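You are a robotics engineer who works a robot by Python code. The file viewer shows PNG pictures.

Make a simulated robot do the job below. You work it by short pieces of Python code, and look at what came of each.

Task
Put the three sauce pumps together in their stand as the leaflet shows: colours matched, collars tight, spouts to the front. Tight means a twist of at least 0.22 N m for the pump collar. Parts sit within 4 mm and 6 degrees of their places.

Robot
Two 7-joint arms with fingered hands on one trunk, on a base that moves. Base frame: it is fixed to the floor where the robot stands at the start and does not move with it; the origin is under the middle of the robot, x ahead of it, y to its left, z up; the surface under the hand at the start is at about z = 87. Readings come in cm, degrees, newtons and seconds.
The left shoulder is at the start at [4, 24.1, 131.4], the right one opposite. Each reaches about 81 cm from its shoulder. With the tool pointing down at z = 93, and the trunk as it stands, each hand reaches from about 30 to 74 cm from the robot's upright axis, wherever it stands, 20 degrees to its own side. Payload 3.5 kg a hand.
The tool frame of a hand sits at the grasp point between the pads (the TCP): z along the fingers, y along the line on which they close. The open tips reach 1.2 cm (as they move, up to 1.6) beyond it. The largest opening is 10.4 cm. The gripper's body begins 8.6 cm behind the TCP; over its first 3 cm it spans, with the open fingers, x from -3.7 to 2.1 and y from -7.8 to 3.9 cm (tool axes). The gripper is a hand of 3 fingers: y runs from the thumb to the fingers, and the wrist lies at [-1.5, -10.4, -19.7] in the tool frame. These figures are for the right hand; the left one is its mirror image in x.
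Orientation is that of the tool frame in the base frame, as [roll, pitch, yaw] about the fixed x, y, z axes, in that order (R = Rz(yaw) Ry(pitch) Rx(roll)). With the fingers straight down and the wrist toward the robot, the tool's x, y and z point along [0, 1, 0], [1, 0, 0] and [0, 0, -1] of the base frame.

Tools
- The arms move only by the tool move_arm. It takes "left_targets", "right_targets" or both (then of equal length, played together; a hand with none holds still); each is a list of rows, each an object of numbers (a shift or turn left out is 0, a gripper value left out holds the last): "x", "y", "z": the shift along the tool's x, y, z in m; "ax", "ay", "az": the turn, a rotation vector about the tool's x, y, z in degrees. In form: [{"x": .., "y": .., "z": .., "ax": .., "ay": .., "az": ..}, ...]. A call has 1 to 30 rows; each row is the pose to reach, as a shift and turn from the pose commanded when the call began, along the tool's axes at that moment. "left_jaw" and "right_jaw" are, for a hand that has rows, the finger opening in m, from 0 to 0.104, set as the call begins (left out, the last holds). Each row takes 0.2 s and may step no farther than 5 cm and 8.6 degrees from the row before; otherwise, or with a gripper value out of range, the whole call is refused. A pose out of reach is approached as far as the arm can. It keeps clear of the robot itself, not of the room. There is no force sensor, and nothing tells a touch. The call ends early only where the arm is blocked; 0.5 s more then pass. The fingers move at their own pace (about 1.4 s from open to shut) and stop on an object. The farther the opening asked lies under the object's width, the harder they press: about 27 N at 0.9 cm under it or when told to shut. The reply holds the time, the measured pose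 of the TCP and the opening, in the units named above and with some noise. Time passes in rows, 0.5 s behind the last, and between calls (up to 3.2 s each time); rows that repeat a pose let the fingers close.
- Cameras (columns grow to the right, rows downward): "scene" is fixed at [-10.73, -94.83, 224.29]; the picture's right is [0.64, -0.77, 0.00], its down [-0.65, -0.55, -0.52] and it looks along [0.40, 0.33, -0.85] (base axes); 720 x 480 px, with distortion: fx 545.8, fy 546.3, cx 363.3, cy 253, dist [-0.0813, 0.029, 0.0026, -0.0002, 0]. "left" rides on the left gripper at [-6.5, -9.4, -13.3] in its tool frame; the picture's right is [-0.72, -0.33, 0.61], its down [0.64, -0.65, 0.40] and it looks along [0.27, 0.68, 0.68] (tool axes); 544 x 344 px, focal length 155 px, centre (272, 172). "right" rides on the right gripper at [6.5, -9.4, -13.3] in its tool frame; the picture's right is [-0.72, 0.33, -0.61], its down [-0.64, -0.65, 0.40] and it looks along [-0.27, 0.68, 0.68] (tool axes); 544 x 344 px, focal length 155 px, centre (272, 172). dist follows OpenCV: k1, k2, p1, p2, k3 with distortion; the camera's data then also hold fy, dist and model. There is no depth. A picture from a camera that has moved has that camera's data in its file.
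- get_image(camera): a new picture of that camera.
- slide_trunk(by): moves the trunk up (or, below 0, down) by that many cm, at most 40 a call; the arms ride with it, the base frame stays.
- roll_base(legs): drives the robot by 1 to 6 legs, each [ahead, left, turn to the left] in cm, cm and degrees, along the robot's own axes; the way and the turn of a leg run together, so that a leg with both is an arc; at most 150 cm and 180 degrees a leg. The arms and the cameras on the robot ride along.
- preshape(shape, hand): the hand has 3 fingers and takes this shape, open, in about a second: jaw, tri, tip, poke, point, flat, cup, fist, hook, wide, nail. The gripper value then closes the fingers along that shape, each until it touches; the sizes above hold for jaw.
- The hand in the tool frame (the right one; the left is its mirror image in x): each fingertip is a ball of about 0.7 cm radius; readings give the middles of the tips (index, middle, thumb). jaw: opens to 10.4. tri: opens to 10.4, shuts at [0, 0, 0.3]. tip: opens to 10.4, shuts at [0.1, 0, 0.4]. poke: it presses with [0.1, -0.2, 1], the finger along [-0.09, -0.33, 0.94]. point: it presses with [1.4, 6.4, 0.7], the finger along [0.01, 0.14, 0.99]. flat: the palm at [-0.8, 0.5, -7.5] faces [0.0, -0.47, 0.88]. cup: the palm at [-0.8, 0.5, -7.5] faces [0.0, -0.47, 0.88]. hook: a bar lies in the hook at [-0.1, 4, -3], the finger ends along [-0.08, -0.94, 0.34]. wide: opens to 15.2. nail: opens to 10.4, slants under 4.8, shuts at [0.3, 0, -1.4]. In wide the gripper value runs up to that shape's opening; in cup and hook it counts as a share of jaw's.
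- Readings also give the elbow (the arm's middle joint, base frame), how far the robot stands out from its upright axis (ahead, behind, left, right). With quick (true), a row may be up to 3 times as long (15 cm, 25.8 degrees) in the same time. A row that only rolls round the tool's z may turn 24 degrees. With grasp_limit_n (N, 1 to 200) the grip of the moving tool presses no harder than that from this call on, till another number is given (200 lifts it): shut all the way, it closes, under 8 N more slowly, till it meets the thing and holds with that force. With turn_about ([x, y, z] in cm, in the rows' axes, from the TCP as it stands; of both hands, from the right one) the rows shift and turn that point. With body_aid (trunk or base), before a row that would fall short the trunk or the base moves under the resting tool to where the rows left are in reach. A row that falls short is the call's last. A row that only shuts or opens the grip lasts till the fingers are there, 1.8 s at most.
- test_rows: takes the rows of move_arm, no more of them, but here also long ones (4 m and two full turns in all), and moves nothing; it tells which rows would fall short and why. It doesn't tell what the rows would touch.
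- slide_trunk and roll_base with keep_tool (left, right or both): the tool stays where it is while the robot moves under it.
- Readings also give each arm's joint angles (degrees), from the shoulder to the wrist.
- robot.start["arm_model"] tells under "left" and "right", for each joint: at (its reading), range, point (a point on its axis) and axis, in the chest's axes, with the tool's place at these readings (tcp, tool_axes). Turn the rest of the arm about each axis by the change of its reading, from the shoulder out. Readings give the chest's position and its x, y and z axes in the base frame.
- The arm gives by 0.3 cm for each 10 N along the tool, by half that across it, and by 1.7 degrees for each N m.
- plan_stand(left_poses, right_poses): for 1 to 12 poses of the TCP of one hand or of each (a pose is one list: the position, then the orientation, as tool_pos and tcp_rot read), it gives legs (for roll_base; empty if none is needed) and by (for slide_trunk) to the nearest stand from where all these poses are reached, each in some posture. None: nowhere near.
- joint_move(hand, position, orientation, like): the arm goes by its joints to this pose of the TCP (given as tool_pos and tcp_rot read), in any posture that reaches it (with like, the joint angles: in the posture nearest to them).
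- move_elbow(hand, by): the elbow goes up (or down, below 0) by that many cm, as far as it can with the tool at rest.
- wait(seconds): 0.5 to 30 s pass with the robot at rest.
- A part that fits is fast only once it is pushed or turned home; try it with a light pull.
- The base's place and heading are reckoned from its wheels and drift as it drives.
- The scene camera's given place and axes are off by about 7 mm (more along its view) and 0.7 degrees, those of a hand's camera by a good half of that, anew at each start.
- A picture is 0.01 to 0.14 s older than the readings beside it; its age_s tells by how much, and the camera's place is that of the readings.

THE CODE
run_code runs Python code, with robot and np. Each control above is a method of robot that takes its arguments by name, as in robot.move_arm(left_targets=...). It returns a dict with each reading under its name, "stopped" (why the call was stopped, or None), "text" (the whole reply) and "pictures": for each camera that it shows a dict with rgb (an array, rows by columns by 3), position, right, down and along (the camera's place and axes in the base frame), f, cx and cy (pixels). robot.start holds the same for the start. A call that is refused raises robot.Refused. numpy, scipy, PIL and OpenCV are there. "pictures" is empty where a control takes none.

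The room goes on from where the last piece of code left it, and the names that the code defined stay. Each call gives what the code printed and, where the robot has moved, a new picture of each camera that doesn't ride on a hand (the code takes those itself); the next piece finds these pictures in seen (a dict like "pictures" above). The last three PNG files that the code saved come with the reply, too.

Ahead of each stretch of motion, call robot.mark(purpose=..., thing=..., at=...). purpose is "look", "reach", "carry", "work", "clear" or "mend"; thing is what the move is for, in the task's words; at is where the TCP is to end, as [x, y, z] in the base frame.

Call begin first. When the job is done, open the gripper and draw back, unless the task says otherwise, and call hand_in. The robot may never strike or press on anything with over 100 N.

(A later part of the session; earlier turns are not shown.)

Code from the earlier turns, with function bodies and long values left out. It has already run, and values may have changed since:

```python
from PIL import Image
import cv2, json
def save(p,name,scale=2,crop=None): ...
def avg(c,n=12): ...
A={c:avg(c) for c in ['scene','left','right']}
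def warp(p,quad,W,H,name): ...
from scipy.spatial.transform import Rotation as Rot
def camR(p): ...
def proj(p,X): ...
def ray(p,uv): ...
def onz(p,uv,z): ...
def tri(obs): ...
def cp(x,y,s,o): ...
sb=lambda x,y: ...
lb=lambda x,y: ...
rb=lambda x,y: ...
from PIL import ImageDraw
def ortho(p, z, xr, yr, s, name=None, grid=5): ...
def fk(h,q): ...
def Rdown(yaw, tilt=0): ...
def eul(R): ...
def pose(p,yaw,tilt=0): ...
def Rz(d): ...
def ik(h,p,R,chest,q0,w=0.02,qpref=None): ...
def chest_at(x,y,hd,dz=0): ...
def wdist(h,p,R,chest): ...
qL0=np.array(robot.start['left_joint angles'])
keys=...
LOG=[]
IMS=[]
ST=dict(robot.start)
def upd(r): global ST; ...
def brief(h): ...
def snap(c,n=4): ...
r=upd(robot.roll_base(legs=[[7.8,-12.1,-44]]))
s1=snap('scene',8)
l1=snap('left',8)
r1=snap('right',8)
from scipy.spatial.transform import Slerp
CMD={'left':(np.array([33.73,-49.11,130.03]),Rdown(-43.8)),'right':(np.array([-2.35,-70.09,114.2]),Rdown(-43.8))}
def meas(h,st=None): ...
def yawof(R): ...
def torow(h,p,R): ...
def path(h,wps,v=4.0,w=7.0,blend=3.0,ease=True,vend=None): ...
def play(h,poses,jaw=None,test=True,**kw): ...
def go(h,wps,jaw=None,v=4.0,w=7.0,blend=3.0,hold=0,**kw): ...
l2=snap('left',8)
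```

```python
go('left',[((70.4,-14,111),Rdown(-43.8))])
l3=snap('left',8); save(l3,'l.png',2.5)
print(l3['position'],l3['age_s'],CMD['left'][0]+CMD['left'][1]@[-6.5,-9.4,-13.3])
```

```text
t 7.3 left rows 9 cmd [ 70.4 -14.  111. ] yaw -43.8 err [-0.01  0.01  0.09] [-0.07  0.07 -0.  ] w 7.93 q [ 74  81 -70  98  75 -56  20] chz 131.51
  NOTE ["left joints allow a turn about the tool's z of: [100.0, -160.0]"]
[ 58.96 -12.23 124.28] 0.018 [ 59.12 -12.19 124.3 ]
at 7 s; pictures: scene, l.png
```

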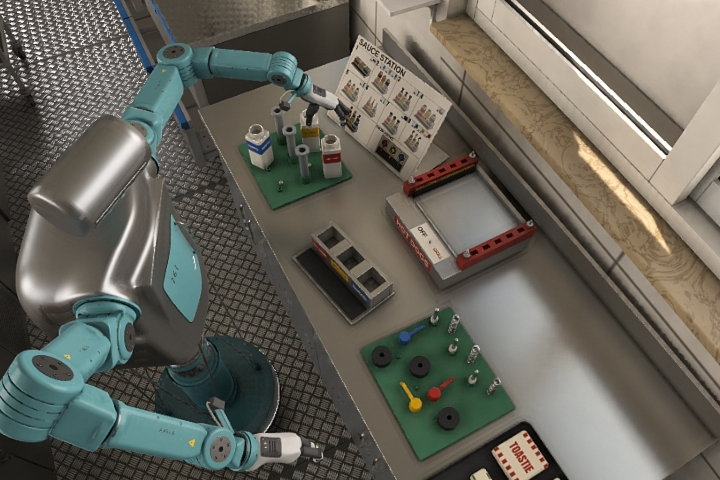

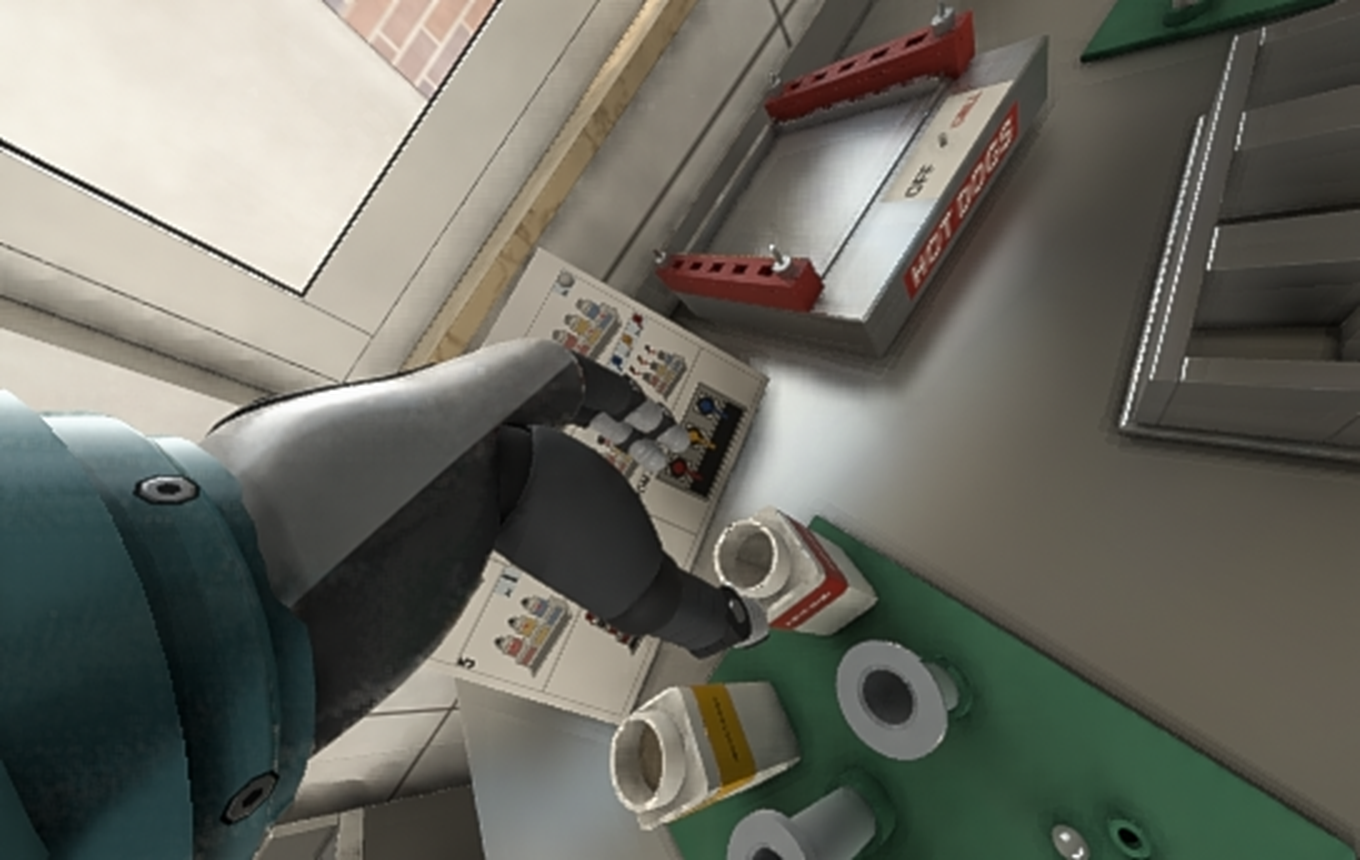

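```python
def c25(x,y): return np.array([x/2.5-.5,y/2.5-.5])
CL={ # landmark: {image id:(x,y) in 2.5x pictures}
'mR_BL':{0:(1125,767),4:(772,433),5:(450,137),6:(885,300),7:(1081,56)},
'mR_FL':{0:(903,874),2:(612,716),4:(940,518),5:(354,257),6:(1201,342)},
'mR_FR':{0:(1052,1148),4:(1083,301),5:(624,383)},
'mR_BR':{0:(1287,1019),4:(873,282),5:(643,262),2:(862,732)},
'mL_BR':{0:(880,438),1:(868,383),2:(531,239),4:(609,711),6:(677,653),7:(816,516)},
'mL_FR':{0:(683,520),1:(938,566),2:(272,240),7:(1358,848)},
'col1':{0:(955,887),2:(680,722),4:(926,468),5:(423,241),6:(1168,271)},
'col2':{0:(1050,913),2:(753,716),4:(898,402),5:(507,240),6:(1096,207)},
'col3':{0:(1123,1043),2:(825,836),4:(959,313),5:(609,303),6:(1185,83)},
'tubeR':{0:(756,375),1:(819,432),2:(429,72),6:(622,840),7:(887,695)},
'red':{0:(827,348),1:(807,368),2:(521,100),6:(578,732),7:(746,555)},
'yel':{0:(770,283),1:(722,413),7:(638,765)},
'hdTL':{0:(990,540),1:(1046,261),2:(651,351),6:(739,478),7:(905,278)},
'hdBR':{0:(1077,680),1:(1304,171),6:(831,364),7:(1018,135)},
'stFL':{3:(731,641),1:(1187,552),2:(362,423),4:(814,799),6:(1047,746)},
'stFR':{3:(881,811),2:(581,637),4:(897,564),5:(262,202),6:(1132,410)},
}
for k,o in CL.items():
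    X,e=tri([(IMS[i],c25(*u)) for i,u in o.items()]); print(k,X,dict(zip(o,[tuple(x) for x in np.array(e).tolist()])))
save(l2,'a.png',8,(320,135,465,305))
save(s1,'b.png',10,(285,215,400,330))
```

```text
mR_BL [ 56.53 -70.38  87.93] {0: (1.2, -3.2), 4: (0.1, 0.1), 5: (0.3, 2.3), 6: (-0.1, -0.3), 7: (2.3, -1.3)}
mR_FL [ 31.   -59.91  88.33] {0: (2.3, -2.7), 2: (-1.1, 1.7), 4: (0.1, 0.1), 5: (-1.3, 2.0), 6: (1.1, -1.8)}
mR_FR [ 18.86 -88.5   89.2 ] {0: (2.0, -5.2), 4: (1.7, -1.0), 5: (0.4, 2.9)}
mR_BR [ 44.01 -98.91  88.87] {0: (0.6, -6.1), 4: (0.3, -0.8), 5: (0.1, 3.0), 2: (0.6, 1.1)}
mL_BR [ 73.84 -19.5   88.43] {0: (0.4, -1.0), 1: (-1.9, 0.7), 2: (-2.0, -0.4), 4: (-0.4, -0.9), 6: (0.6, -1.1), 7: (2.1, -2.3)}
mL_FR [48.47 -9.65 88.54] {0: (1.6, -0.8), 1: (-2.1, 0.2), 2: (-3.9, 0.2), 7: (1.6, -5.2)}
col1 [ 32.75 -65.45  91.02] {0: (2.3, -3.8), 2: (-1.5, 2.2), 4: (-0.5, -0.8), 5: (-0.9, 2.4), 6: (2.3, -1.7)}
col2 [ 36.85 -74.56  91.09] {0: (2.0, -4.5), 2: (-1.3, 1.4), 4: (-0.1, -0.6), 5: (-0.0, 2.2), 6: (2.2, -1.5)}
col3 [ 30.92 -87.96  91.  ] {0: (2.0, -5.4), 2: (-1.4, 0.9), 4: (0.4, -0.6), 5: (0.4, 2.4), 6: (1.7, -1.9)}
tubeR [ 63.21  -9.8  102.97] {0: (1.1, -2.1), 1: (-1.4, 0.0), 2: (-3.3, -0.7), 6: (1.3, -0.5), 7: (3.5, -5.8)}
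red [ 71.18 -13.71 103.5 ] {0: (0.3, -1.5), 1: (-1.4, 0.6), 2: (-2.5, -1.2), 6: (1.0, -2.5), 7: (2.7, -3.9)}
yel [ 73.52  -1.95 104.95] {0: (-0.6, -1.0), 1: (-0.5, 0.2), 7: (3.0, -4.1)}
hdTL [ 68.24 -42.05  93.  ] {0: (1.8, -2.7), 1: (-2.1, 2.4), 2: (-1.1, 0.8), 6: (0.8, -0.6), 7: (1.7, -2.9)}
hdBR [ 60.93 -60.46  89.38] {0: (1.5, -1.4), 1: (-7.3, 4.1), 6: (1.7, -1.5), 7: (2.6, -2.3)}
stFL [ 39.52 -26.53  89.24] {3: (1.6, -1.4), 1: (-1.3, -0.4), 2: (-4.0, 1.0), 4: (-0.1, 0.1), 6: (1.3, -1.7)}
stFR [ 34.92 -53.49  88.53] {3: (2.2, -2.5), 2: (-1.6, 2.3), 4: (-0.3, -0.2), 5: (-1.7, 1.3), 6: (0.8, -1.2)}
at 7 s; pictures: a.png, b.png
```

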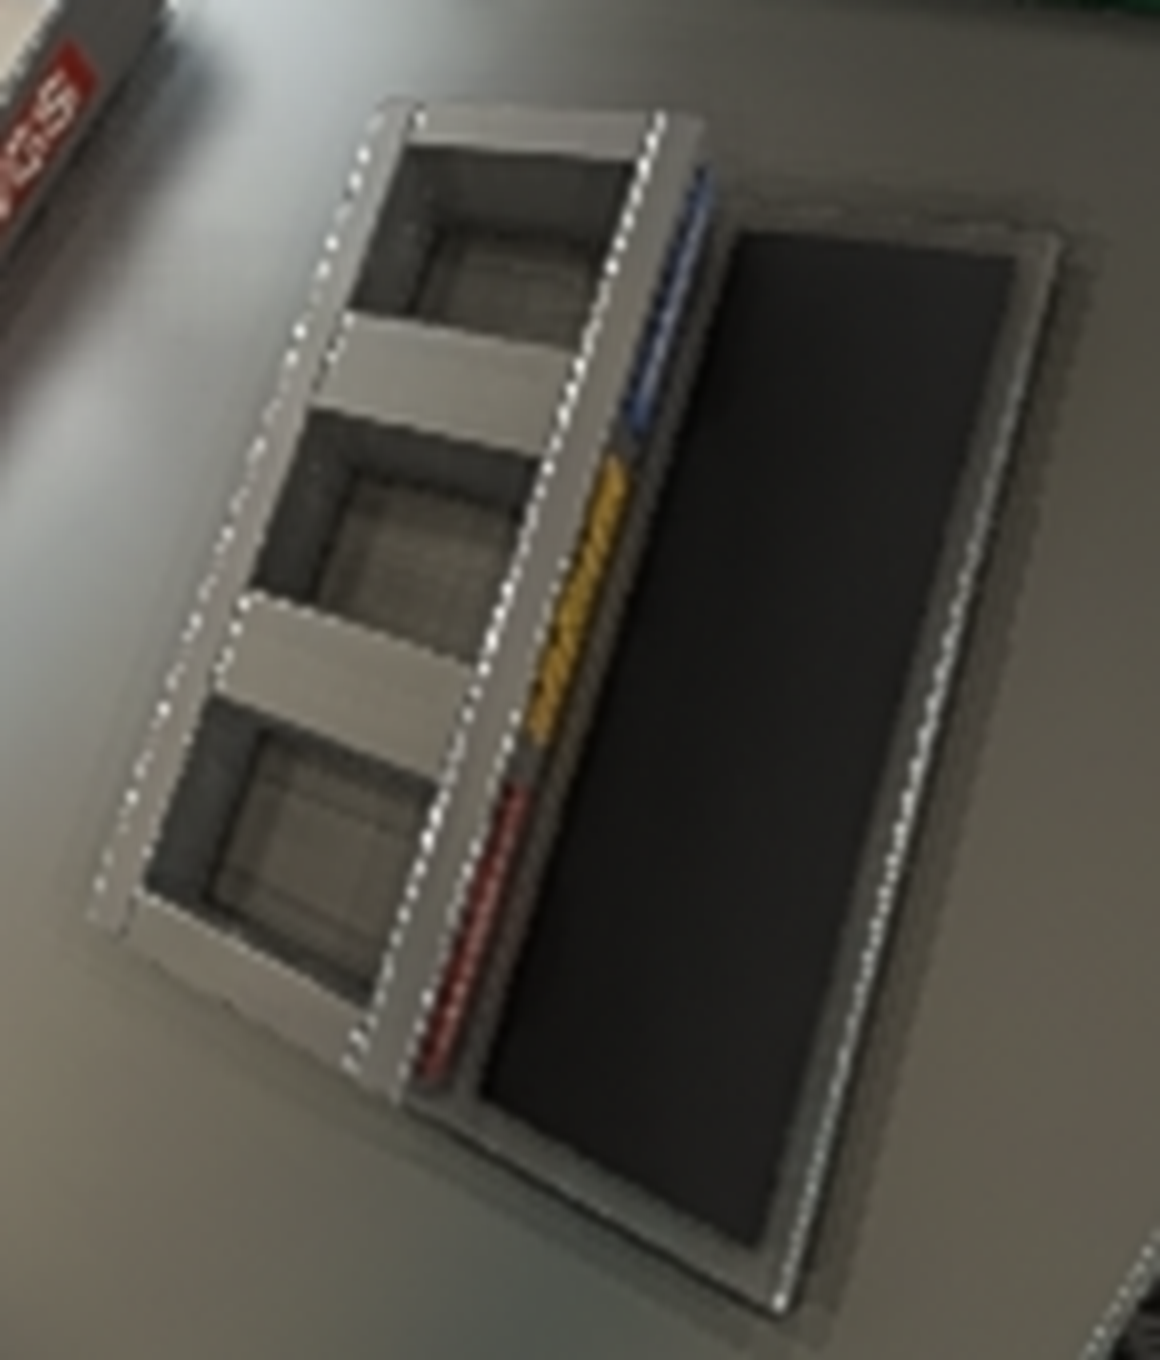

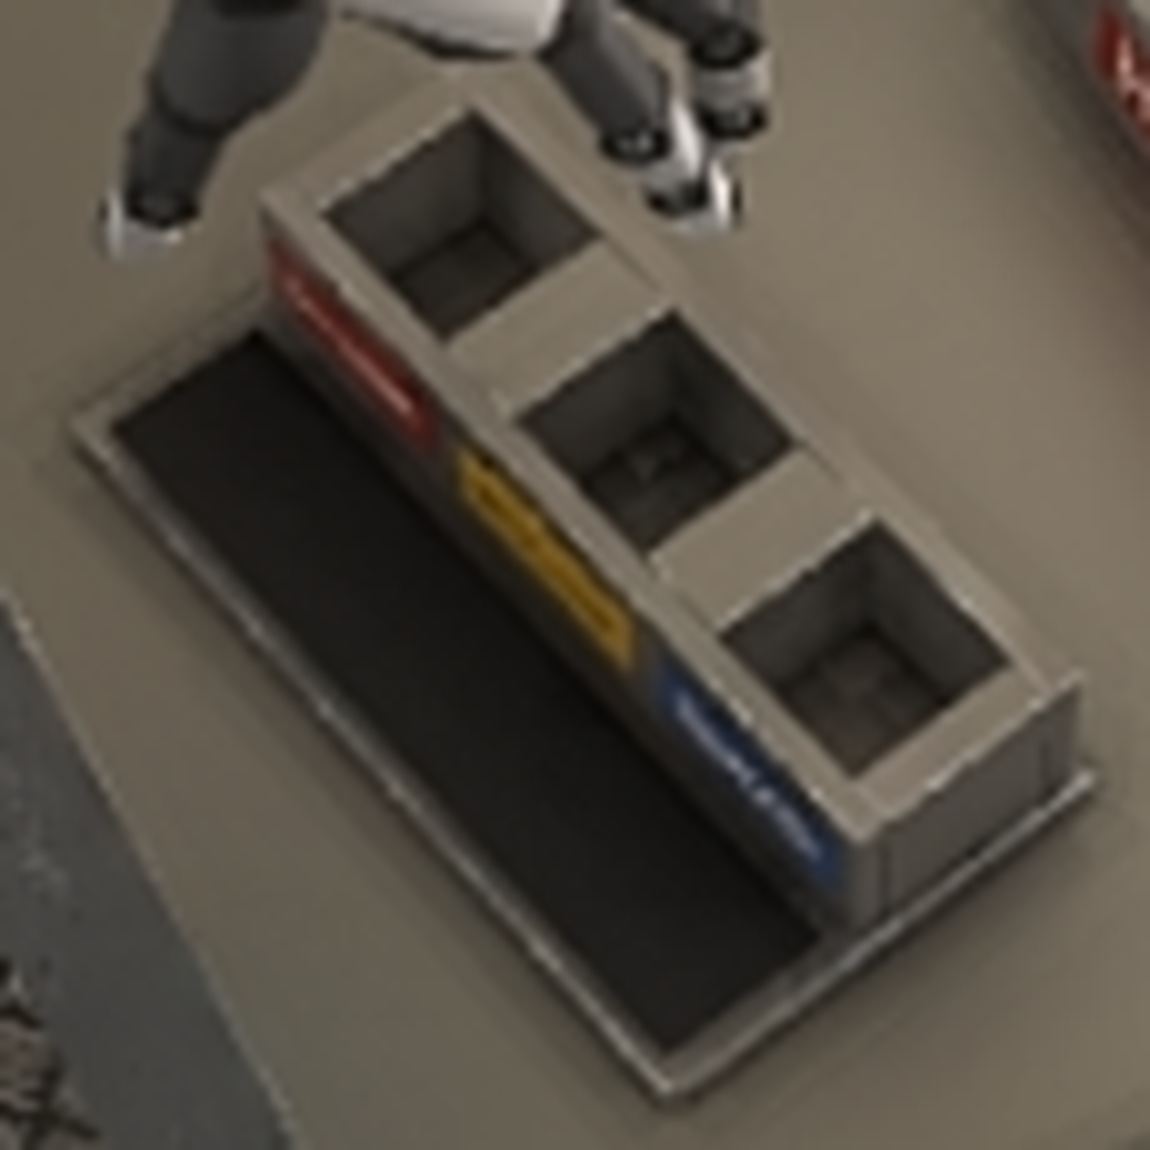

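```python
from scipy.ndimage import map_coordinates, gaussian_filter
PAR={}; PRI={}
def par(n,v,s=None):
    PAR[n]=np.array(v,float)
    if s is not None: PRI[n]=(np.array(v,float),np.ones(len(v))*np.array(s,float))
for c in ['left','right']:
    par('he_'+c,np.zeros(6),[.4]*3+[.4]*3); par('in_'+c,[0,-.25,-.25],[.3,.4,.4])
par('he_scene',np.zeros(6),[.7,.7,1.2]+[.7]*3); par('in_scene',[0,0,0],[.1,.3,.3])
par('ep0',np.zeros(3),[.7,.7,.7]); par('ep1',np.zeros(3),[1e-3]*3)
MOUNT={'left':np.array([-6.5,-9.4,-13.3]),'right':np.array([6.5,-9.4,-13.3])}
EPOCH=1
def prep(p,ep=None):
    """nominal pose: mean of the camera's given place and that from the TCP reading"""
    p.setdefault('ep',EPOCH if ep is None else ep); p['R0']=camR(p); p['p0']=np.array(p['position'],float)
    if p['cam']!='scene':
        t,R=meas(p['cam'],p['st']); p['p0']=(p['p0']+t+R@MOUNT[p['cam']])/2
        par('im%d'%p['id'],np.zeros(6),[.06]*3+[.04]*3)
for p in IMS: prep(p,0 if p['id']<3 else 1)
def rv(v): return cv2.Rodrigues(np.radians(np.array(v,float)))[0]
def cal(p,Q=None):
    Q=Q or PAR; c=p['cam']; he=Q['he_'+c]; R=p['R0']; t=p['p0']
    if c!='scene':
        d=Q['im%d'%p['id']]; R=R@rv(d[3:]).T; t=t+d[:3]
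    t=t+R.T@he[:3]; R=rv(he[3:])@R
    if c!='scene':
        e=Q['ep%d'%p['ep']]; Re=rv([0,0,e[2]]); t=Re@t+[e[0],e[1],0]; R=R@Re.T
    k=Q['in_'+c]; q=dict(p); q.update(position=t,right=R[0],down=R[1],along=R[2],f=p['f']+k[0],cx=p['cx']+k[1],cy=p['cy']+k[2],Rm=R)
    if 'fy' in p: q['fy']=p['fy']+k[0]
    return q
_camR=camR
def camR(p): return p['Rm'] if 'Rm' in p else _camR(p)
PT={}   # name -> {id:(uv,sigma)}
for k,o in CL.items():
    if k=='hdBR': o={i:u for i,u in o.items() if i!=1}
    PT[k]={i:(c25(*u),.6) for i,u in o.items()}
    par('P_'+k,tri([(IMS[i],c25(*u)) for i,u in o.items()])[0])
EDG=[]  # (image id, param name, fn(par)->points, normals, edge px, sigma)
def solve(free,usept=True,edg=None,verbose=True,iters=8,extra=None):
    edg=EDG if edg is None else edg
    terms=[]
    if usept:
        for k,o in PT.items():
            for i,(uv,s) in o.items(): terms.append((i,['P_'+k],(lambda Q,c,k=k,uv=uv,s=s:(proj(c,Q['P_'+k])[0]-uv)/s),True))
    for i,names,fn,nr,e,s in edg:
        terms.append((i,names,(lambda Q,c,fn=fn,nr=nr,e=e,s=s:((proj(c,fn(Q))-e)*nr).sum(1)/s),True))
    for n in free:
        if n in PRI: terms.append((None,[n],(lambda Q,c,n=n:(Q[n]-PRI[n][0])/PRI[n][1]),False))
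    for names,fn in (extra or []): terms.append((None,names,(lambda Q,c,fn=fn:np.atleast_1d(fn(Q))),False))
    def deps(t):
        d=set(t[1])
        if t[0] is not None:
            p=IMS[t[0]]; d|={'he_'+p['cam'],'in_'+p['cam']}
            if p['cam']!='scene': d|={'im%d'%p['id'],'ep%d'%p['ep']}
        return d
    terms=[t for t in terms if deps(t)&set(free)]; D=[deps(t) for t in terms]
    off={}; n=0
    for k in free: off[k]=n; n+=len(PAR[k])
    for it in range(iters):
        cams={i:cal(IMS[i]) for i in {t[0] for t in terms} if i is not None}
        res=[t[2](PAR,cams.get(t[0])) for t in terms]; ro=np.r_[0,np.cumsum([len(r) for r in res])]
        J=np.zeros((ro[-1],n))
        for k in free:
            idx=[j for j in range(len(terms)) if k in D[j]]; iscam=k[:2] in('he','in','im','ep')
            for a in range(len(PAR[k])):
                Q=dict(PAR); Q[k]=PAR[k].copy(); Q[k][a]+=1e-4
                cc={i:cal(IMS[i],Q) for i in {terms[j][0] for j in idx} if i is not None} if iscam else cams
                for j in idx: J[ro[j]:ro[j+1],off[k]+a]=(terms[j][2](Q,cc.get(terms[j][0]))-res[j])/1e-4
        r=np.concatenate(res); rob=np.concatenate([np.full(len(x),t[3]) for x,t in zip(res,terms)])
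        w=np.where(rob,1/(1+(r/(1.2 if it>1 else 4))**2),1.)
        H=J.T@(J*w[:,None])+1e-6*np.eye(n); dx=-np.linalg.solve(H,J.T@(w*r))
        for k in free: PAR[k]=PAR[k]+dx[off[k]:off[k]+len(PAR[k])]
        if it>2 and np.abs(dx).max()<2e-3: break
    sd=np.sqrt(np.diag(np.linalg.inv(H)))
    if verbose:
        print('n',len(r),'med|r| %.2f'%np.median(np.abs(r[rob])))
        for k in free:
            if verbose==2 or not k.startswith(('im','P_')): print(' ',k,PAR[k],'+-',sd[off[k]:off[k]+len(PAR[k])])
solve(list(PAR),verbose=2)
```

```text
n 215 med|r| 0.30
  he_left [-0.15 -0.14  0.19 -0.2   0.24  0.04] +- [0.3  0.3  0.29 0.17 0.23 0.16]
  in_left [ 0.01  0.   -0.32] +- [0.29 0.36 0.37]
  he_right [-0.03  0.33 -0.2   0.01  0.05 -0.18] +- [0.3  0.3  0.29 0.24 0.26 0.18]
  in_right [ 0.01 -0.36 -0.42] +- [0.29 0.37 0.38]
  he_scene [ 0.27 -0.26  0.44 -0.32 -0.19  0.85] +- [0.58 0.6  0.51 0.23 0.23 0.21]
  in_scene [-0.   -0.01 -0.01] +- [0.1 0.3 0.3]
  ep0 [-0.06  0.04  0.6 ] +- [0.28 0.32 0.19]
  ep1 [-0. -0. -0.] +- [0. 0. 0.]
  im1 [ 0.   -0.02  0.01 -0.01 -0.   -0.  ] +- [0.06 0.06 0.06 0.04 0.04 0.04]
  im2 [-0.    0.02  0.    0.01 -0.    0.01] +- [0.06 0.06 0.06 0.04 0.04 0.04]
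  im4 [ 0.01  0.02  0.01  0.01 -0.01  0.01] +- [0.06 0.06 0.06 0.04 0.04 0.04]
  im5 [-0.02 -0.01 -0.   -0.    0.   -0.01] +- [0.06 0.06 0.06 0.04 0.04 0.04]
  im6 [ 0.01 -0.   -0.01 -0.01 -0.    0.  ] +- [0.05 0.05 0.05 0.04 0.04 0.04]
  im7 [-0.01 -0.01 -0.01  0.    0.   -0.  ] +- [0.06 0.06 0.06 0.04 0.04 0.04]
  P_mR_BL [ 57.36 -70.5   87.99] +- [0.35 0.35 0.35]
  P_mR_FL [ 31.64 -60.02  87.94] +- [0.31 0.32 0.34]
  P_mR_FR [ 19.76 -89.04  88.45] +- [0.35 0.37 0.44]
  P_mR_BR [ 45.14 -99.62  88.03] +- [0.39 0.4  0.46]
  P_mL_BR [ 74.9  -19.11  87.97] +- [0.36 0.32 0.42]
  P_mL_FR [49.02 -9.27 88.29] +- [0.3  0.3  0.35]
  P_col1 [ 33.5  -65.62  90.64] +- [0.32 0.32 0.34]
  P_col2 [ 37.64 -74.8   90.73] +- [0.33 0.34 0.35]
  P_col3 [ 31.65 -88.35  90.67] +- [0.35 0.36 0.36]
  P_tubeR [ 63.95  -9.22 102.71] +- [0.31 0.3  0.35]
  P_red [ 72.11 -13.19 103.19] +- [0.34 0.31 0.36]
  P_yel [ 75.23  -0.72 103.72] +- [0.54 0.45 0.65]
  P_hdTL [ 69.08 -41.72  92.85] +- [0.33 0.33 0.36]
  P_hdBR [ 61.91 -60.09  89.6 ] +- [0.33 0.35 0.36]
  P_stFL [ 40.29 -26.25  88.42] +- [0.31 0.31 0.4 ]
  P_stFR [ 35.56 -53.56  88.14] +- [0.31 0.31 0.34]
at 7 s; pictures: none, as the robot has not moved
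```

```python
def toolpose(p,Q=None):
    """true tool pose of the hand that carries this picture (current epoch frame)"""
    Q=Q or PAR; h=p['cam']; Rc=NOMR[h]; d=Q['im%d'%p['id']]; Rcam=p['R0']@rv(d[3:]).T
    Rt=Rcam.T@Rc; t=p['p0']+d[:3]-Rt@MOUNT[h]
    e=Q['ep%d'%p['ep']]; Re=rv([0,0,e[2]]); return Re@t+[e[0],e[1],0],Re@Rt
NOMR={h:Rot.from_matrix([p['R0']@meas(h,p['st'])[1] for p in IMS if p['cam']==h]).mean().as_matrix() for h in['left','right']}
print(NOMR)
def circ(c,r,n=48,axis=(0,0,1)):
    a=np.array(axis,float); a/=np.linalg.norm(a); u=np.cross(a,[0,1,0] if abs(a[1])<.9 else [1,0,0]); u/=np.linalg.norm(u); v=np.cross(a,u)
    t=np.linspace(0,2*np.pi,n+1); return np.array(c)+r*(np.cos(t)[:,None]*u+np.sin(t)[:,None]*v)
def view(p,name,center=None,half=40,curves=(),s=None,pts=(),box=None,gain=1.0):
    c=cal(p)
    if box is None:
        u=proj(c,center)[0]; box=(int(u[0]-half),int(u[1]-half),int(u[0]+half),int(u[1]+half))
    s=s or max(1,int(1000/max(box[2]-box[0],box[3]-box[1])))
    rgb=p['rgb'] if gain==1 else (255*(p['rgb']/255.)**(1/gain)).astype(np.uint8)
    im=Image.fromarray(rgb).crop(box); im=im.resize((im.width*s,im.height*s),Image.BICUBIC); d=ImageDraw.Draw(im)
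    cols=['cyan','magenta','lime','yellow','orange','red']
    for j,C in enumerate(curves):
        u=(proj(c,C)+.5-box[:2])*s; d.line([tuple(x) for x in u],fill=cols[j%6],width=1)
    for e in pts:
        u=(np.array(e)+.5-box[:2])*s; d.ellipse([u[0]-1.5,u[1]-1.5,u[0]+1.5,u[1]+1.5],fill='red')
    if name: im.save(name); print(name,'box',box,'s',s)
    return im
def tips(p,h=None):
    t,R=toolpose(p); c=cal(p); out=[]
    for f in p['st'][p['cam']+'_fingertips']:
        X=t+R@f; out.append(circ(X,.7,axis=X-c['position']))
    return out
def tile(ims,name):
    W=sum(i.width for i in ims); H=max(i.height for i in ims); o=Image.new('RGB',(W,H)); x=0
    for i in ims: o.paste(i,(x,0)); x+=i.width
    o.save(name)
tile([view(IMS[1],None,box=(225,140,335,290),curves=tips(IMS[1]),s=7),view(l2,None,box=(225,140,335,290),curves=tips(l2),s=7)],'a.png')
tile([view(IMS[2],None,box=(209,140,319,290),curves=tips(IMS[2]),s=7),view(r1,None,box=(209,140,319,290),curves=tips(r1),s=7)],'b.png')
print(l2['st']['left_fingertips'])
```

```text
{'left': array([[-0.72, -0.33,  0.61],
       [ 0.64, -0.65,  0.4 ],
       [ 0.27,  0.68,  0.68]]), 'right': array([[-0.72,  0.33, -0.61],
       [-0.64, -0.65,  0.4 ],
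       [-0.27,  0.68,  0.68]])}
[[-0.59, 4.62, 0.43], [1.09, 4.62, 0.36], [0.02, -4.68, 0.25]]
at 7 s; pictures: a.png, b.png
```

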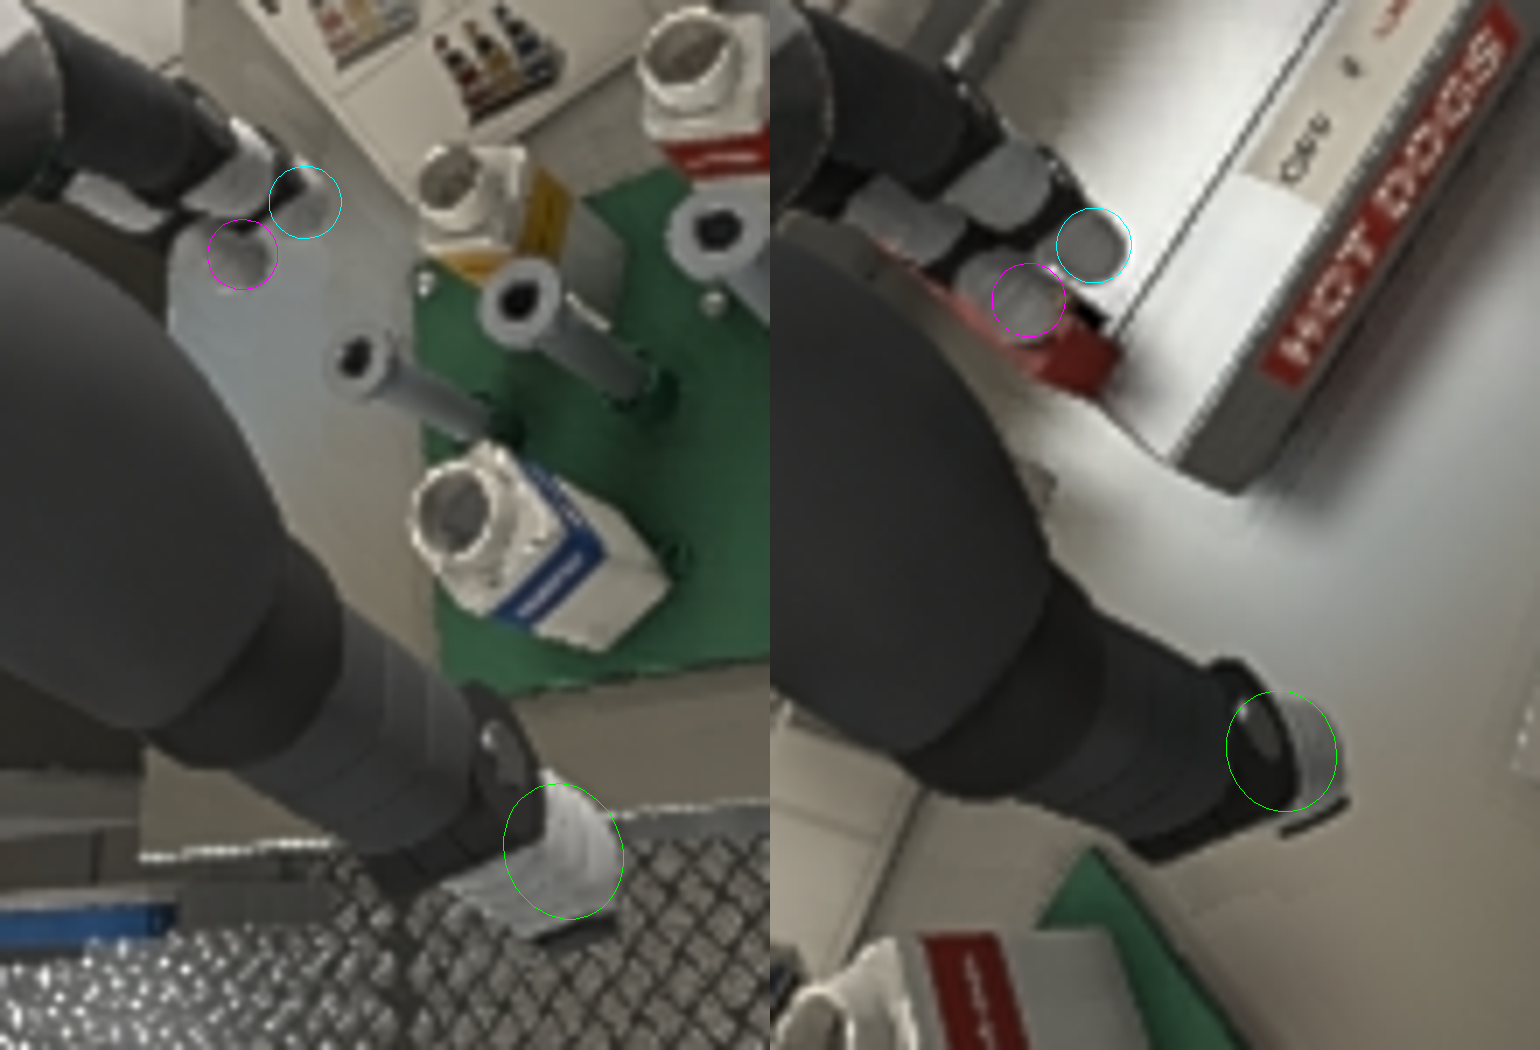

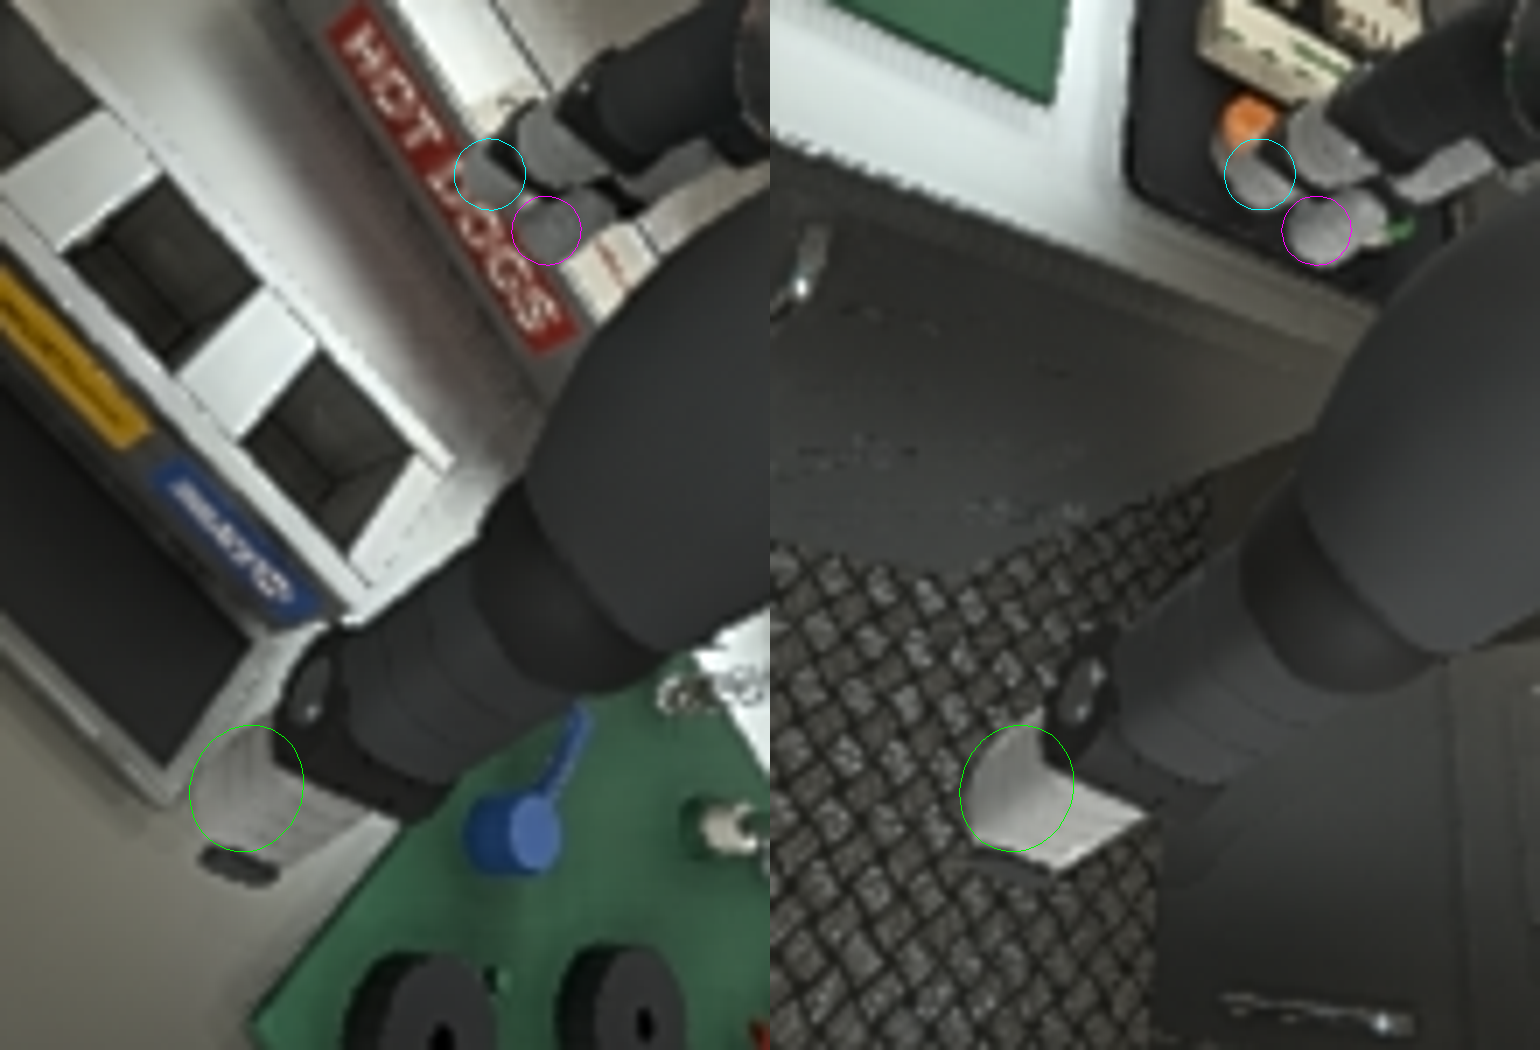

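```python
def handmask(p):
    if p['cam']=='scene': return np.zeros((480,720),bool)
    if 'hm' in p: return p['hm']
    m=np.zeros((344,544),np.uint8); f=(lambda x:x) if p['cam']=='left' else (lambda x:1360-x)
    poly=[(0,380),(200,410),(290,372),(430,350),(520,328),(590,345),(640,380),(600,440),(660,500),(680,560),(620,640),(495,570),(320,770),(270,860),(0,860)]
    cv2.fillPoly(m,[np.int32([(f(x)/2.5,y/2.5) for x,y in poly])],1)
    t,R=toolpose(p); c=cal(p)
    for k,tp in enumerate(p['st'][p['cam']+'_fingertips']):
        u=proj(c,t+R@tp)[0]; b=(f(590)/2.5,530/2.5) if k==2 else (f(590)/2.5,395/2.5)
        cv2.line(m,(int(b[0]),int(b[1])),(int(round(u[0])),int(round(u[1]))),1,28 if k==2 else 16)
    p['hm']=m>0; return p['hm']
CHN={'gray':lambda a:a.mean(2),'green':lambda a:a[...,1]-(a[...,0]+a[...,2])/2,'red':lambda a:a[...,0]-(a[...,1]+a[...,2])/2,
     'yel':lambda a:(a[...,0]+a[...,1])/2-a[...,2],'blue':lambda a:a[...,2]-(a[...,0]+a[...,1])/2}
def edges(p,fn,inside,ch='gray',pol=0,rad=2.0,thr=4,keep=None,usemask=True):
    """fn(Q)->points (N,3); inside(Q)->(tangent (N,3), point on the inner side (N,3)); pol=+1: channel is higher inside"""
    c=cal(p); X=fn(PAR); T,I=inside(PAR); u=proj(c,X); tt=proj(c,X+1e-3*T)-u; tt/=np.linalg.norm(tt,axis=1)[:,None]+1e-12
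    nr=np.stack([-tt[:,1],tt[:,0]],1); sg=np.sign(((proj(c,I)-u)*nr).sum(1)); nr*=sg[:,None]
    key='ch_'+ch
    if key not in p: p[key]=CHN[ch](p['f32'])
    G=p[key]; H,W=G.shape; ss=np.arange(-rad-1,rad+1.01,.25)
    ok=(u[:,0]>rad+2)&(u[:,0]<W-rad-3)&(u[:,1]>rad+2)&(u[:,1]<H-rad-3)&((X-c['position'])@c['along']>1)
    if keep is not None: ok&=keep
    if usemask: ok&=~handmask(p)[np.clip(u[:,1],0,H-1).astype(int),np.clip(u[:,0],0,W-1).astype(int)]
    prof=0
    for a in(-.6,0,.6):
        q=u[:,None]+ss[None,:,None]*nr[:,None]+a*tt[:,None]; prof=prof+map_coordinates(G,[q[...,1],q[...,0]],order=1,mode='nearest')/3
    g=gaussian_filter(np.gradient(prof,.25,axis=1),(0,2.0)); g=g*pol if pol else np.abs(g)
    gi=g[:,3:-3]; j=gi.argmax(1)+3; ii=np.arange(len(j)); y0,y1,y2=g[ii,j-1],g[ii,j],g[ii,j+1]
    ok&=(y1>thr)&(y1>=y0)&(y1>=y2)&(j>3)&(j<len(ss)-4)
    d=ss[j]+.25*np.clip(.5*(y0-y2)/(y0-2*y1+y2-1e-9),-.5,.5)
    return ok,nr,u+d[:,None]*nr
def addedge(L_,p,names,fn,inside,sig=.4,**kw):
    ok,nr,e=edges(p,fn,inside,**kw)
    if ok.sum()>=2: L_.append((p['id'],names,(lambda Q,fn=fn,ok=ok:fn(Q)[ok]),nr[ok],e[ok],sig))
    return e[ok]
def segm(ends,n=10,lo=.12,hi=.88):
    """ends(Q)->(a,b,inner point)"""
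    t=np.linspace(lo,hi,n)[:,None]
    def fn(Q): a,b,_=ends(Q); return a+t*(b-a)
    def ins(Q): a,b,i=ends(Q); X=fn(Q); return np.tile(b-a,(n,1)),X+.02*(i-X)
    return fn,ins
def circm(cr,n=36):
    t=np.linspace(0,2*np.pi,n,endpoint=False); U=np.stack([np.cos(t),np.sin(t),0*t],1); Tn=np.stack([-np.sin(t),np.cos(t),0*t],1)
    def fn(Q): c,r=cr(Q); return c+r*U
    def ins(Q): c,r=cr(Q); return Tn,c+.95*r*U
    return fn,ins,U
def rect(x,y,yaw,lx,ly,z):
    return np.array([x,y,z])+np.array([[-1,-1,0],[1,-1,0],[1,1,0],[-1,1,0]])*[lx/2,ly/2,0]@rv([0,0,yaw]).T
def close(C): return np.vstack([C,C[:1]])
# rough stand from clicks
sc=lambda x,y:(cal(IMS[3]),cp(x,y,10,(285,215))); lc=lambda x,y:(cal(IMS[6]),cp(x,y,8,(320,135)))
for a,b in [((472,108),(140,890)),((600,238),(210,690)),((445,342),(440,780)),((325,215),(368,1012)),((880,517),(345,312)),((1012,660),(410,145)),((855,778),(640,160)),((715,632),(570,355))]:
    print(*tri([sc(*a),lc(*b)]))
def fingerpts():
    ex=[]
    def mk(p,k,duv):
        t,R=toolpose(p); uv=proj(cal(p),t+R@p['st'][p['cam']+'_fingertips'][k])[0]+duv
        def f(Q):
            t,R=toolpose(p,Q); return (proj(cal(p,Q),t+R@p['st'][p['cam']+'_fingertips'][k])[0]-uv)/.7
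        ex.append((['he_'+p['cam'],'in_'+p['cam']],f))
    mk(l2,0,[-.3,.4]); mk(l2,1,[0,.7]); mk(l2,2,[.5,.3]); mk(IMS[1],2,[.2,.2]); mk(r1,0,[-.3,.5]); mk(r1,1,[.1,.7]); mk(r1,2,[0,0])
    return ex
FEX=fingerpts()
```

```text
[ 53.54 -30.34  93.89] [array([ 0.4, -0.3]), array([0.7, 0.5])]
[ 52.54 -36.18  93.99] [array([ 0.4, -0.3]), array([0.7, 0.4])]
[ 46.91 -35.26  94.13] [array([ 0.2, -0.1]), array([0.4, 0.3])]
[ 48.06 -29.41  93.45] [array([-0.,  0.]), array([-0., -0.])]
[ 50.55 -48.15  94.06] [array([ 0.1, -0.1]), array([0.2, 0.1])]
[ 49.4  -53.79  94.15] [array([ 0.1, -0.1]), array([0.2, 0.1])]
[ 43.84 -52.91  94.21] [array([ 0.2, -0.1]), array([0.3, 0.1])]
[ 44.96 -47.08  93.95] [array([ 0.5, -0.3]), array([0.7, 0.3])]
at 7 s; pictures: none, as the robot has not moved
```

```python
par('stand',[48.7,-41.6,-9.6,94.0,5.7,9.0])
def pocket(Q,k):  # k: 0 red,1 yellow,2 blue
    x,y,a,z,w,pt=Q['stand']; c=np.array([x,y,z])+rv([0,0,a])@[0,(1-k)*pt,0]; return c,rect(c[0],c[1],a,w,w,z)
def m_stand(L_,p,ks=(0,1,2),rad=2):
    out=[]
    for k in ks:
        for j in range(4):
            def ends(Q,k=k,j=j): c,C=pocket(Q,k); return C[j],C[(j+1)%4],c
            out+=list(addedge(L_,p,['stand'],*segm(ends,6),pol=-1,rad=rad,thr=5,sig=.5))
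    return out
par('matR',[38.4,-79.8,-22.3,27.6,31.2]); par('matL',[68,0.5,-21,27.6,32]); par('matz',[88.05,.5],[1,.2])
def m_mat(L_,p,n,sides=(0,1,2,3),rad=2):
    out=[]; cpos=cal(p)['position']
    for j in sides:
        C=rect(*PAR[n],88); mid=(C[j]+C[(j+1)%4])/2; near=((cpos-mid)[:2]@(mid[:2]-PAR[n][:2]))>0
        def ends(Q,j=j,near=near):
            z=Q['matz'][0]-(Q['matz'][1] if near else 0); C=rect(*Q[n],z); return C[j],C[(j+1)%4],C.mean(0)
        if near: out+=list(addedge(L_,p,[n,'matz'],*segm(ends,16,.03,.97),ch='green',pol=1,rad=rad,thr=3,sig=1.2))
        else: out+=list(addedge(L_,p,[n,'matz'],*segm(ends,16,.03,.97),ch='green',pol=1,rad=rad,thr=3,sig=.6))
    return out
for n,(x,y) in {'tube0':(63.95,-9.2),'tube1':(67.2,-.6),'tube2':(70.4,7.8),'col0':(33.5,-65.6),'col1':(37.64,-74.8),'col2':(31.65,-88.35)}.items(): par(n,[x,y])
par('tubed',[102.7,2.0,.9]); par('cold',[90.7,2.75,.55,2.6],[1,1,1,1])
def m_tube(L_,p,n,zf=None,rad=2,names=None):
    zf=zf or (lambda Q:Q['tubed'][0]); names=names or [n,'tubed']; out=[]; cpos=cal(p)['position']
    fn,ins,U=circm(lambda Q:(np.r_[Q[n][:2],zf(Q)],Q['tubed'][2]),20)
    out+=list(addedge(L_,p,names,fn,ins,pol=-1,rad=min(rad,1.8),thr=6,sig=.3))
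    fn,ins,U=circm(lambda Q:(np.r_[Q[n][:2],zf(Q)],Q['tubed'][1]),36)
    d=(PAR[n][:2]-cpos[:2]); d/=np.linalg.norm(d)
    out+=list(addedge(L_,p,names,fn,ins,pol=0,rad=min(rad,1.8),thr=6,sig=.4,keep=U[:,:2]@d>-.1))
    return out
def m_col(L_,p,n,rad=2):
    out=[]; cpos=cal(p)['position']; d=(PAR[n][:2]-cpos[:2]); d/=np.linalg.norm(d)
    fn,ins,U=circm(lambda Q:(np.r_[Q[n][:2],Q['cold'][0]],Q['cold'][2]),10)
    out+=list(addedge(L_,p,[n,'cold'],fn,ins,pol=-1,rad=1.5,thr=4,sig=.4))
    fn,ins,U=circm(lambda Q:(np.r_[Q[n][:2],Q['cold'][0]],Q['cold'][1]),36)
    out+=list(addedge(L_,p,[n,'cold'],fn,ins,ch='green',pol=-1,rad=rad,thr=3,sig=.5,keep=U[:,:2]@d>.1))
    fn,ins,U=circm(lambda Q:(np.r_[Q[n][:2],Q['cold'][0]-Q['cold'][3]],Q['cold'][1]),36)
    out+=list(addedge(L_,p,[n,'cold'],fn,ins,ch='green',pol=-1,rad=rad,thr=3,sig=.8,keep=U[:,:2]@d<-.1))
    return out
# HOT DOGS label
par('hd',[65.5,-50.9,-21.4,19.7,89.6,92.85])
def hdrect(Q):
    x,y,a,l,z0,z1=Q['hd']; t=rv([0,0,a])@[0,l/2,0]; c=np.array([x,y,0]); return np.array([c+t+[0,0,z0],c-t+[0,0,z0],c-t+[0,0,z1],c+t+[0,0,z1]])
def m_hd(L_,p,rad=2):
    out=[]
    for j in range(4):
        def ends(Q,j=j): C=hdrect(Q); return C[j],C[(j+1)%4],C.mean(0)
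        out+=list(addedge(L_,p,['hd'],*segm(ends,12 if j%2==0 else 4,*((.04,.96) if j%2==0 else (.25,.75))),ch='red',pol=1,rad=rad,thr=5,sig=.5))
    return out
USE={3:'S R T0 T1 C H',0:'L T2',1:'L T0 T1 T2 H S01',2:'S R L T0 C H',4:'R C S2',5:'R C',6:'S R C H L',7:'H L T0 R'}
def collect(use,rad):
    E=[]; pts={}
    for i,u in use.items():
        p=IMS[i]; o=[]
        for w in u.split():
            if w[0]=='S': o+=m_stand(E,p,[int(c) for c in w[1:]] or (0,1,2),rad)
            if w=='R': o+=m_mat(E,p,'matR',rad=rad)
            if w=='L': o+=m_mat(E,p,'matL',rad=rad)
            if w[0]=='T': o+=m_tube(E,p,'tube'+w[1],rad=rad)
            if w[0]=='C':
                for k in ([int(c) for c in w[1:]] or range(3)): o+=m_col(E,p,'col%d'%k,rad)
            if w=='H': o+=m_hd(E,p,rad)
        pts[i]=o
    return E,pts
a=onz(cal(IMS[0]),c25(598,368),88); print('matL FL',a)
FRp,BRp=PAR['P_mL_FR'],PAR['P_mL_BR']; cen=(a+BRp)/2; PAR['matL']=np.array([cen[0],cen[1],np.degrees(np.arctan2(*(BRp-FRp)[[1,0]])),np.linalg.norm(BRp-FRp),np.linalg.norm(a-FRp)])
PT={k:{i:(uv,1.2) for i,(uv,s) in o.items()} for k,o in PT.items()}
for rad in (2.5,2,1.5):
    EDG,EP=collect(USE,rad); solve(list(PAR),verbose=rad==1.5,extra=FEX,iters=5)
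def allcurves():
    return [close(pocket(PAR,k)[1]) for k in range(3)]+[close(rect(*PAR[n],PAR['matz'][0])) for n in('matR','matL')]+[close(hdrect(PAR))]+[circ(np.r_[PAR['tube%d'%k],PAR['tubed'][0]],r) for k in range(3) for r in PAR['tubed'][1:]]+[circ(np.r_[PAR['col%d'%k],PAR['cold'][0]],r) for k in range(3) for r in PAR['cold'][1:3]]
view(l2,'a.png',box=(220,0,544,344),curves=allcurves(),pts=EP[6],s=4)
view(l3,'b.png',box=(220,0,544,344),curves=allcurves(),pts=EP[7],s=4)
view(s1,'c.png',box=(230,90,530,470),curves=allcurves(),pts=EP[3],s=4)
```

```text
matL FL [59.62 17.87 88.  ]
n 1984 med|r| 0.21
  he_left [-0.16 -0.16  0.15 -0.24  0.31  0.14] +- [0.05 0.06 0.11 0.1  0.11 0.07]
  in_left [-0.16 -0.13 -0.1 ] +- [0.24 0.27 0.29]
  he_right [-0.13  0.29 -0.33 -0.16 -0.16 -0.03] +- [0.06 0.07 0.11 0.11 0.13 0.07]
  in_right [ 0.08 -0.72 -0.52] +- [0.27 0.32 0.3 ]
  he_scene [ 0.94 -0.29  0.   -0.38 -0.02  0.83] +- [0.34 0.36 0.25 0.13 0.13 0.1 ]
  in_scene [-0.   -0.03 -0.04] +- [0.1 0.3 0.3]
  ep0 [-0.08  0.12  0.57] +- [0.1  0.11 0.07]
  ep1 [-0.  0. -0.] +- [0. 0. 0.]
  stand [ 48.77 -41.8   -9.65  94.3    5.78   8.98] +- [0.08 0.06 0.12 0.13 0.02 0.02]
  matR [ 38.47 -79.97 -22.34  27.8   31.71] +- [0.11 0.12 0.14 0.09 0.09]
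  matL [ 67.37  -0.35 -21.32  27.92  29.86] +- [0.11 0.1  0.16 0.1  0.13]
  matz [88.25  0.34] +- [0.14 0.09]
  tube0 [63.93 -9.22] +- [0.09 0.07]
  tube1 [67.37 -0.39] +- [0.1  0.08]
  tube2 [70.82  8.38] +- [0.11 0.1 ]
  col0 [ 33.56 -65.79] +- [0.09 0.09]
  col1 [ 37.81 -75.07] +- [0.1  0.11]
  col2 [ 31.78 -88.7 ] +- [0.11 0.13]
  tubed [102.72   2.17   0.98] +- [0.12 0.01 0.01]
  cold [90.7   2.58  0.53  2.35] +- [0.13 0.01 0.01 0.04]
  hd [ 65.46 -50.81 -21.29  20.03  89.81  93.63] +- [0.11 0.08 0.15 0.07 0.14 0.13]
a.png box (220, 0, 544, 344) s 4
b.png box (220, 0, 544, 344) s 4
c.png box (230, 90, 530, 470) s 4
at 7 s; pictures: a.png, b.png, c.png
```

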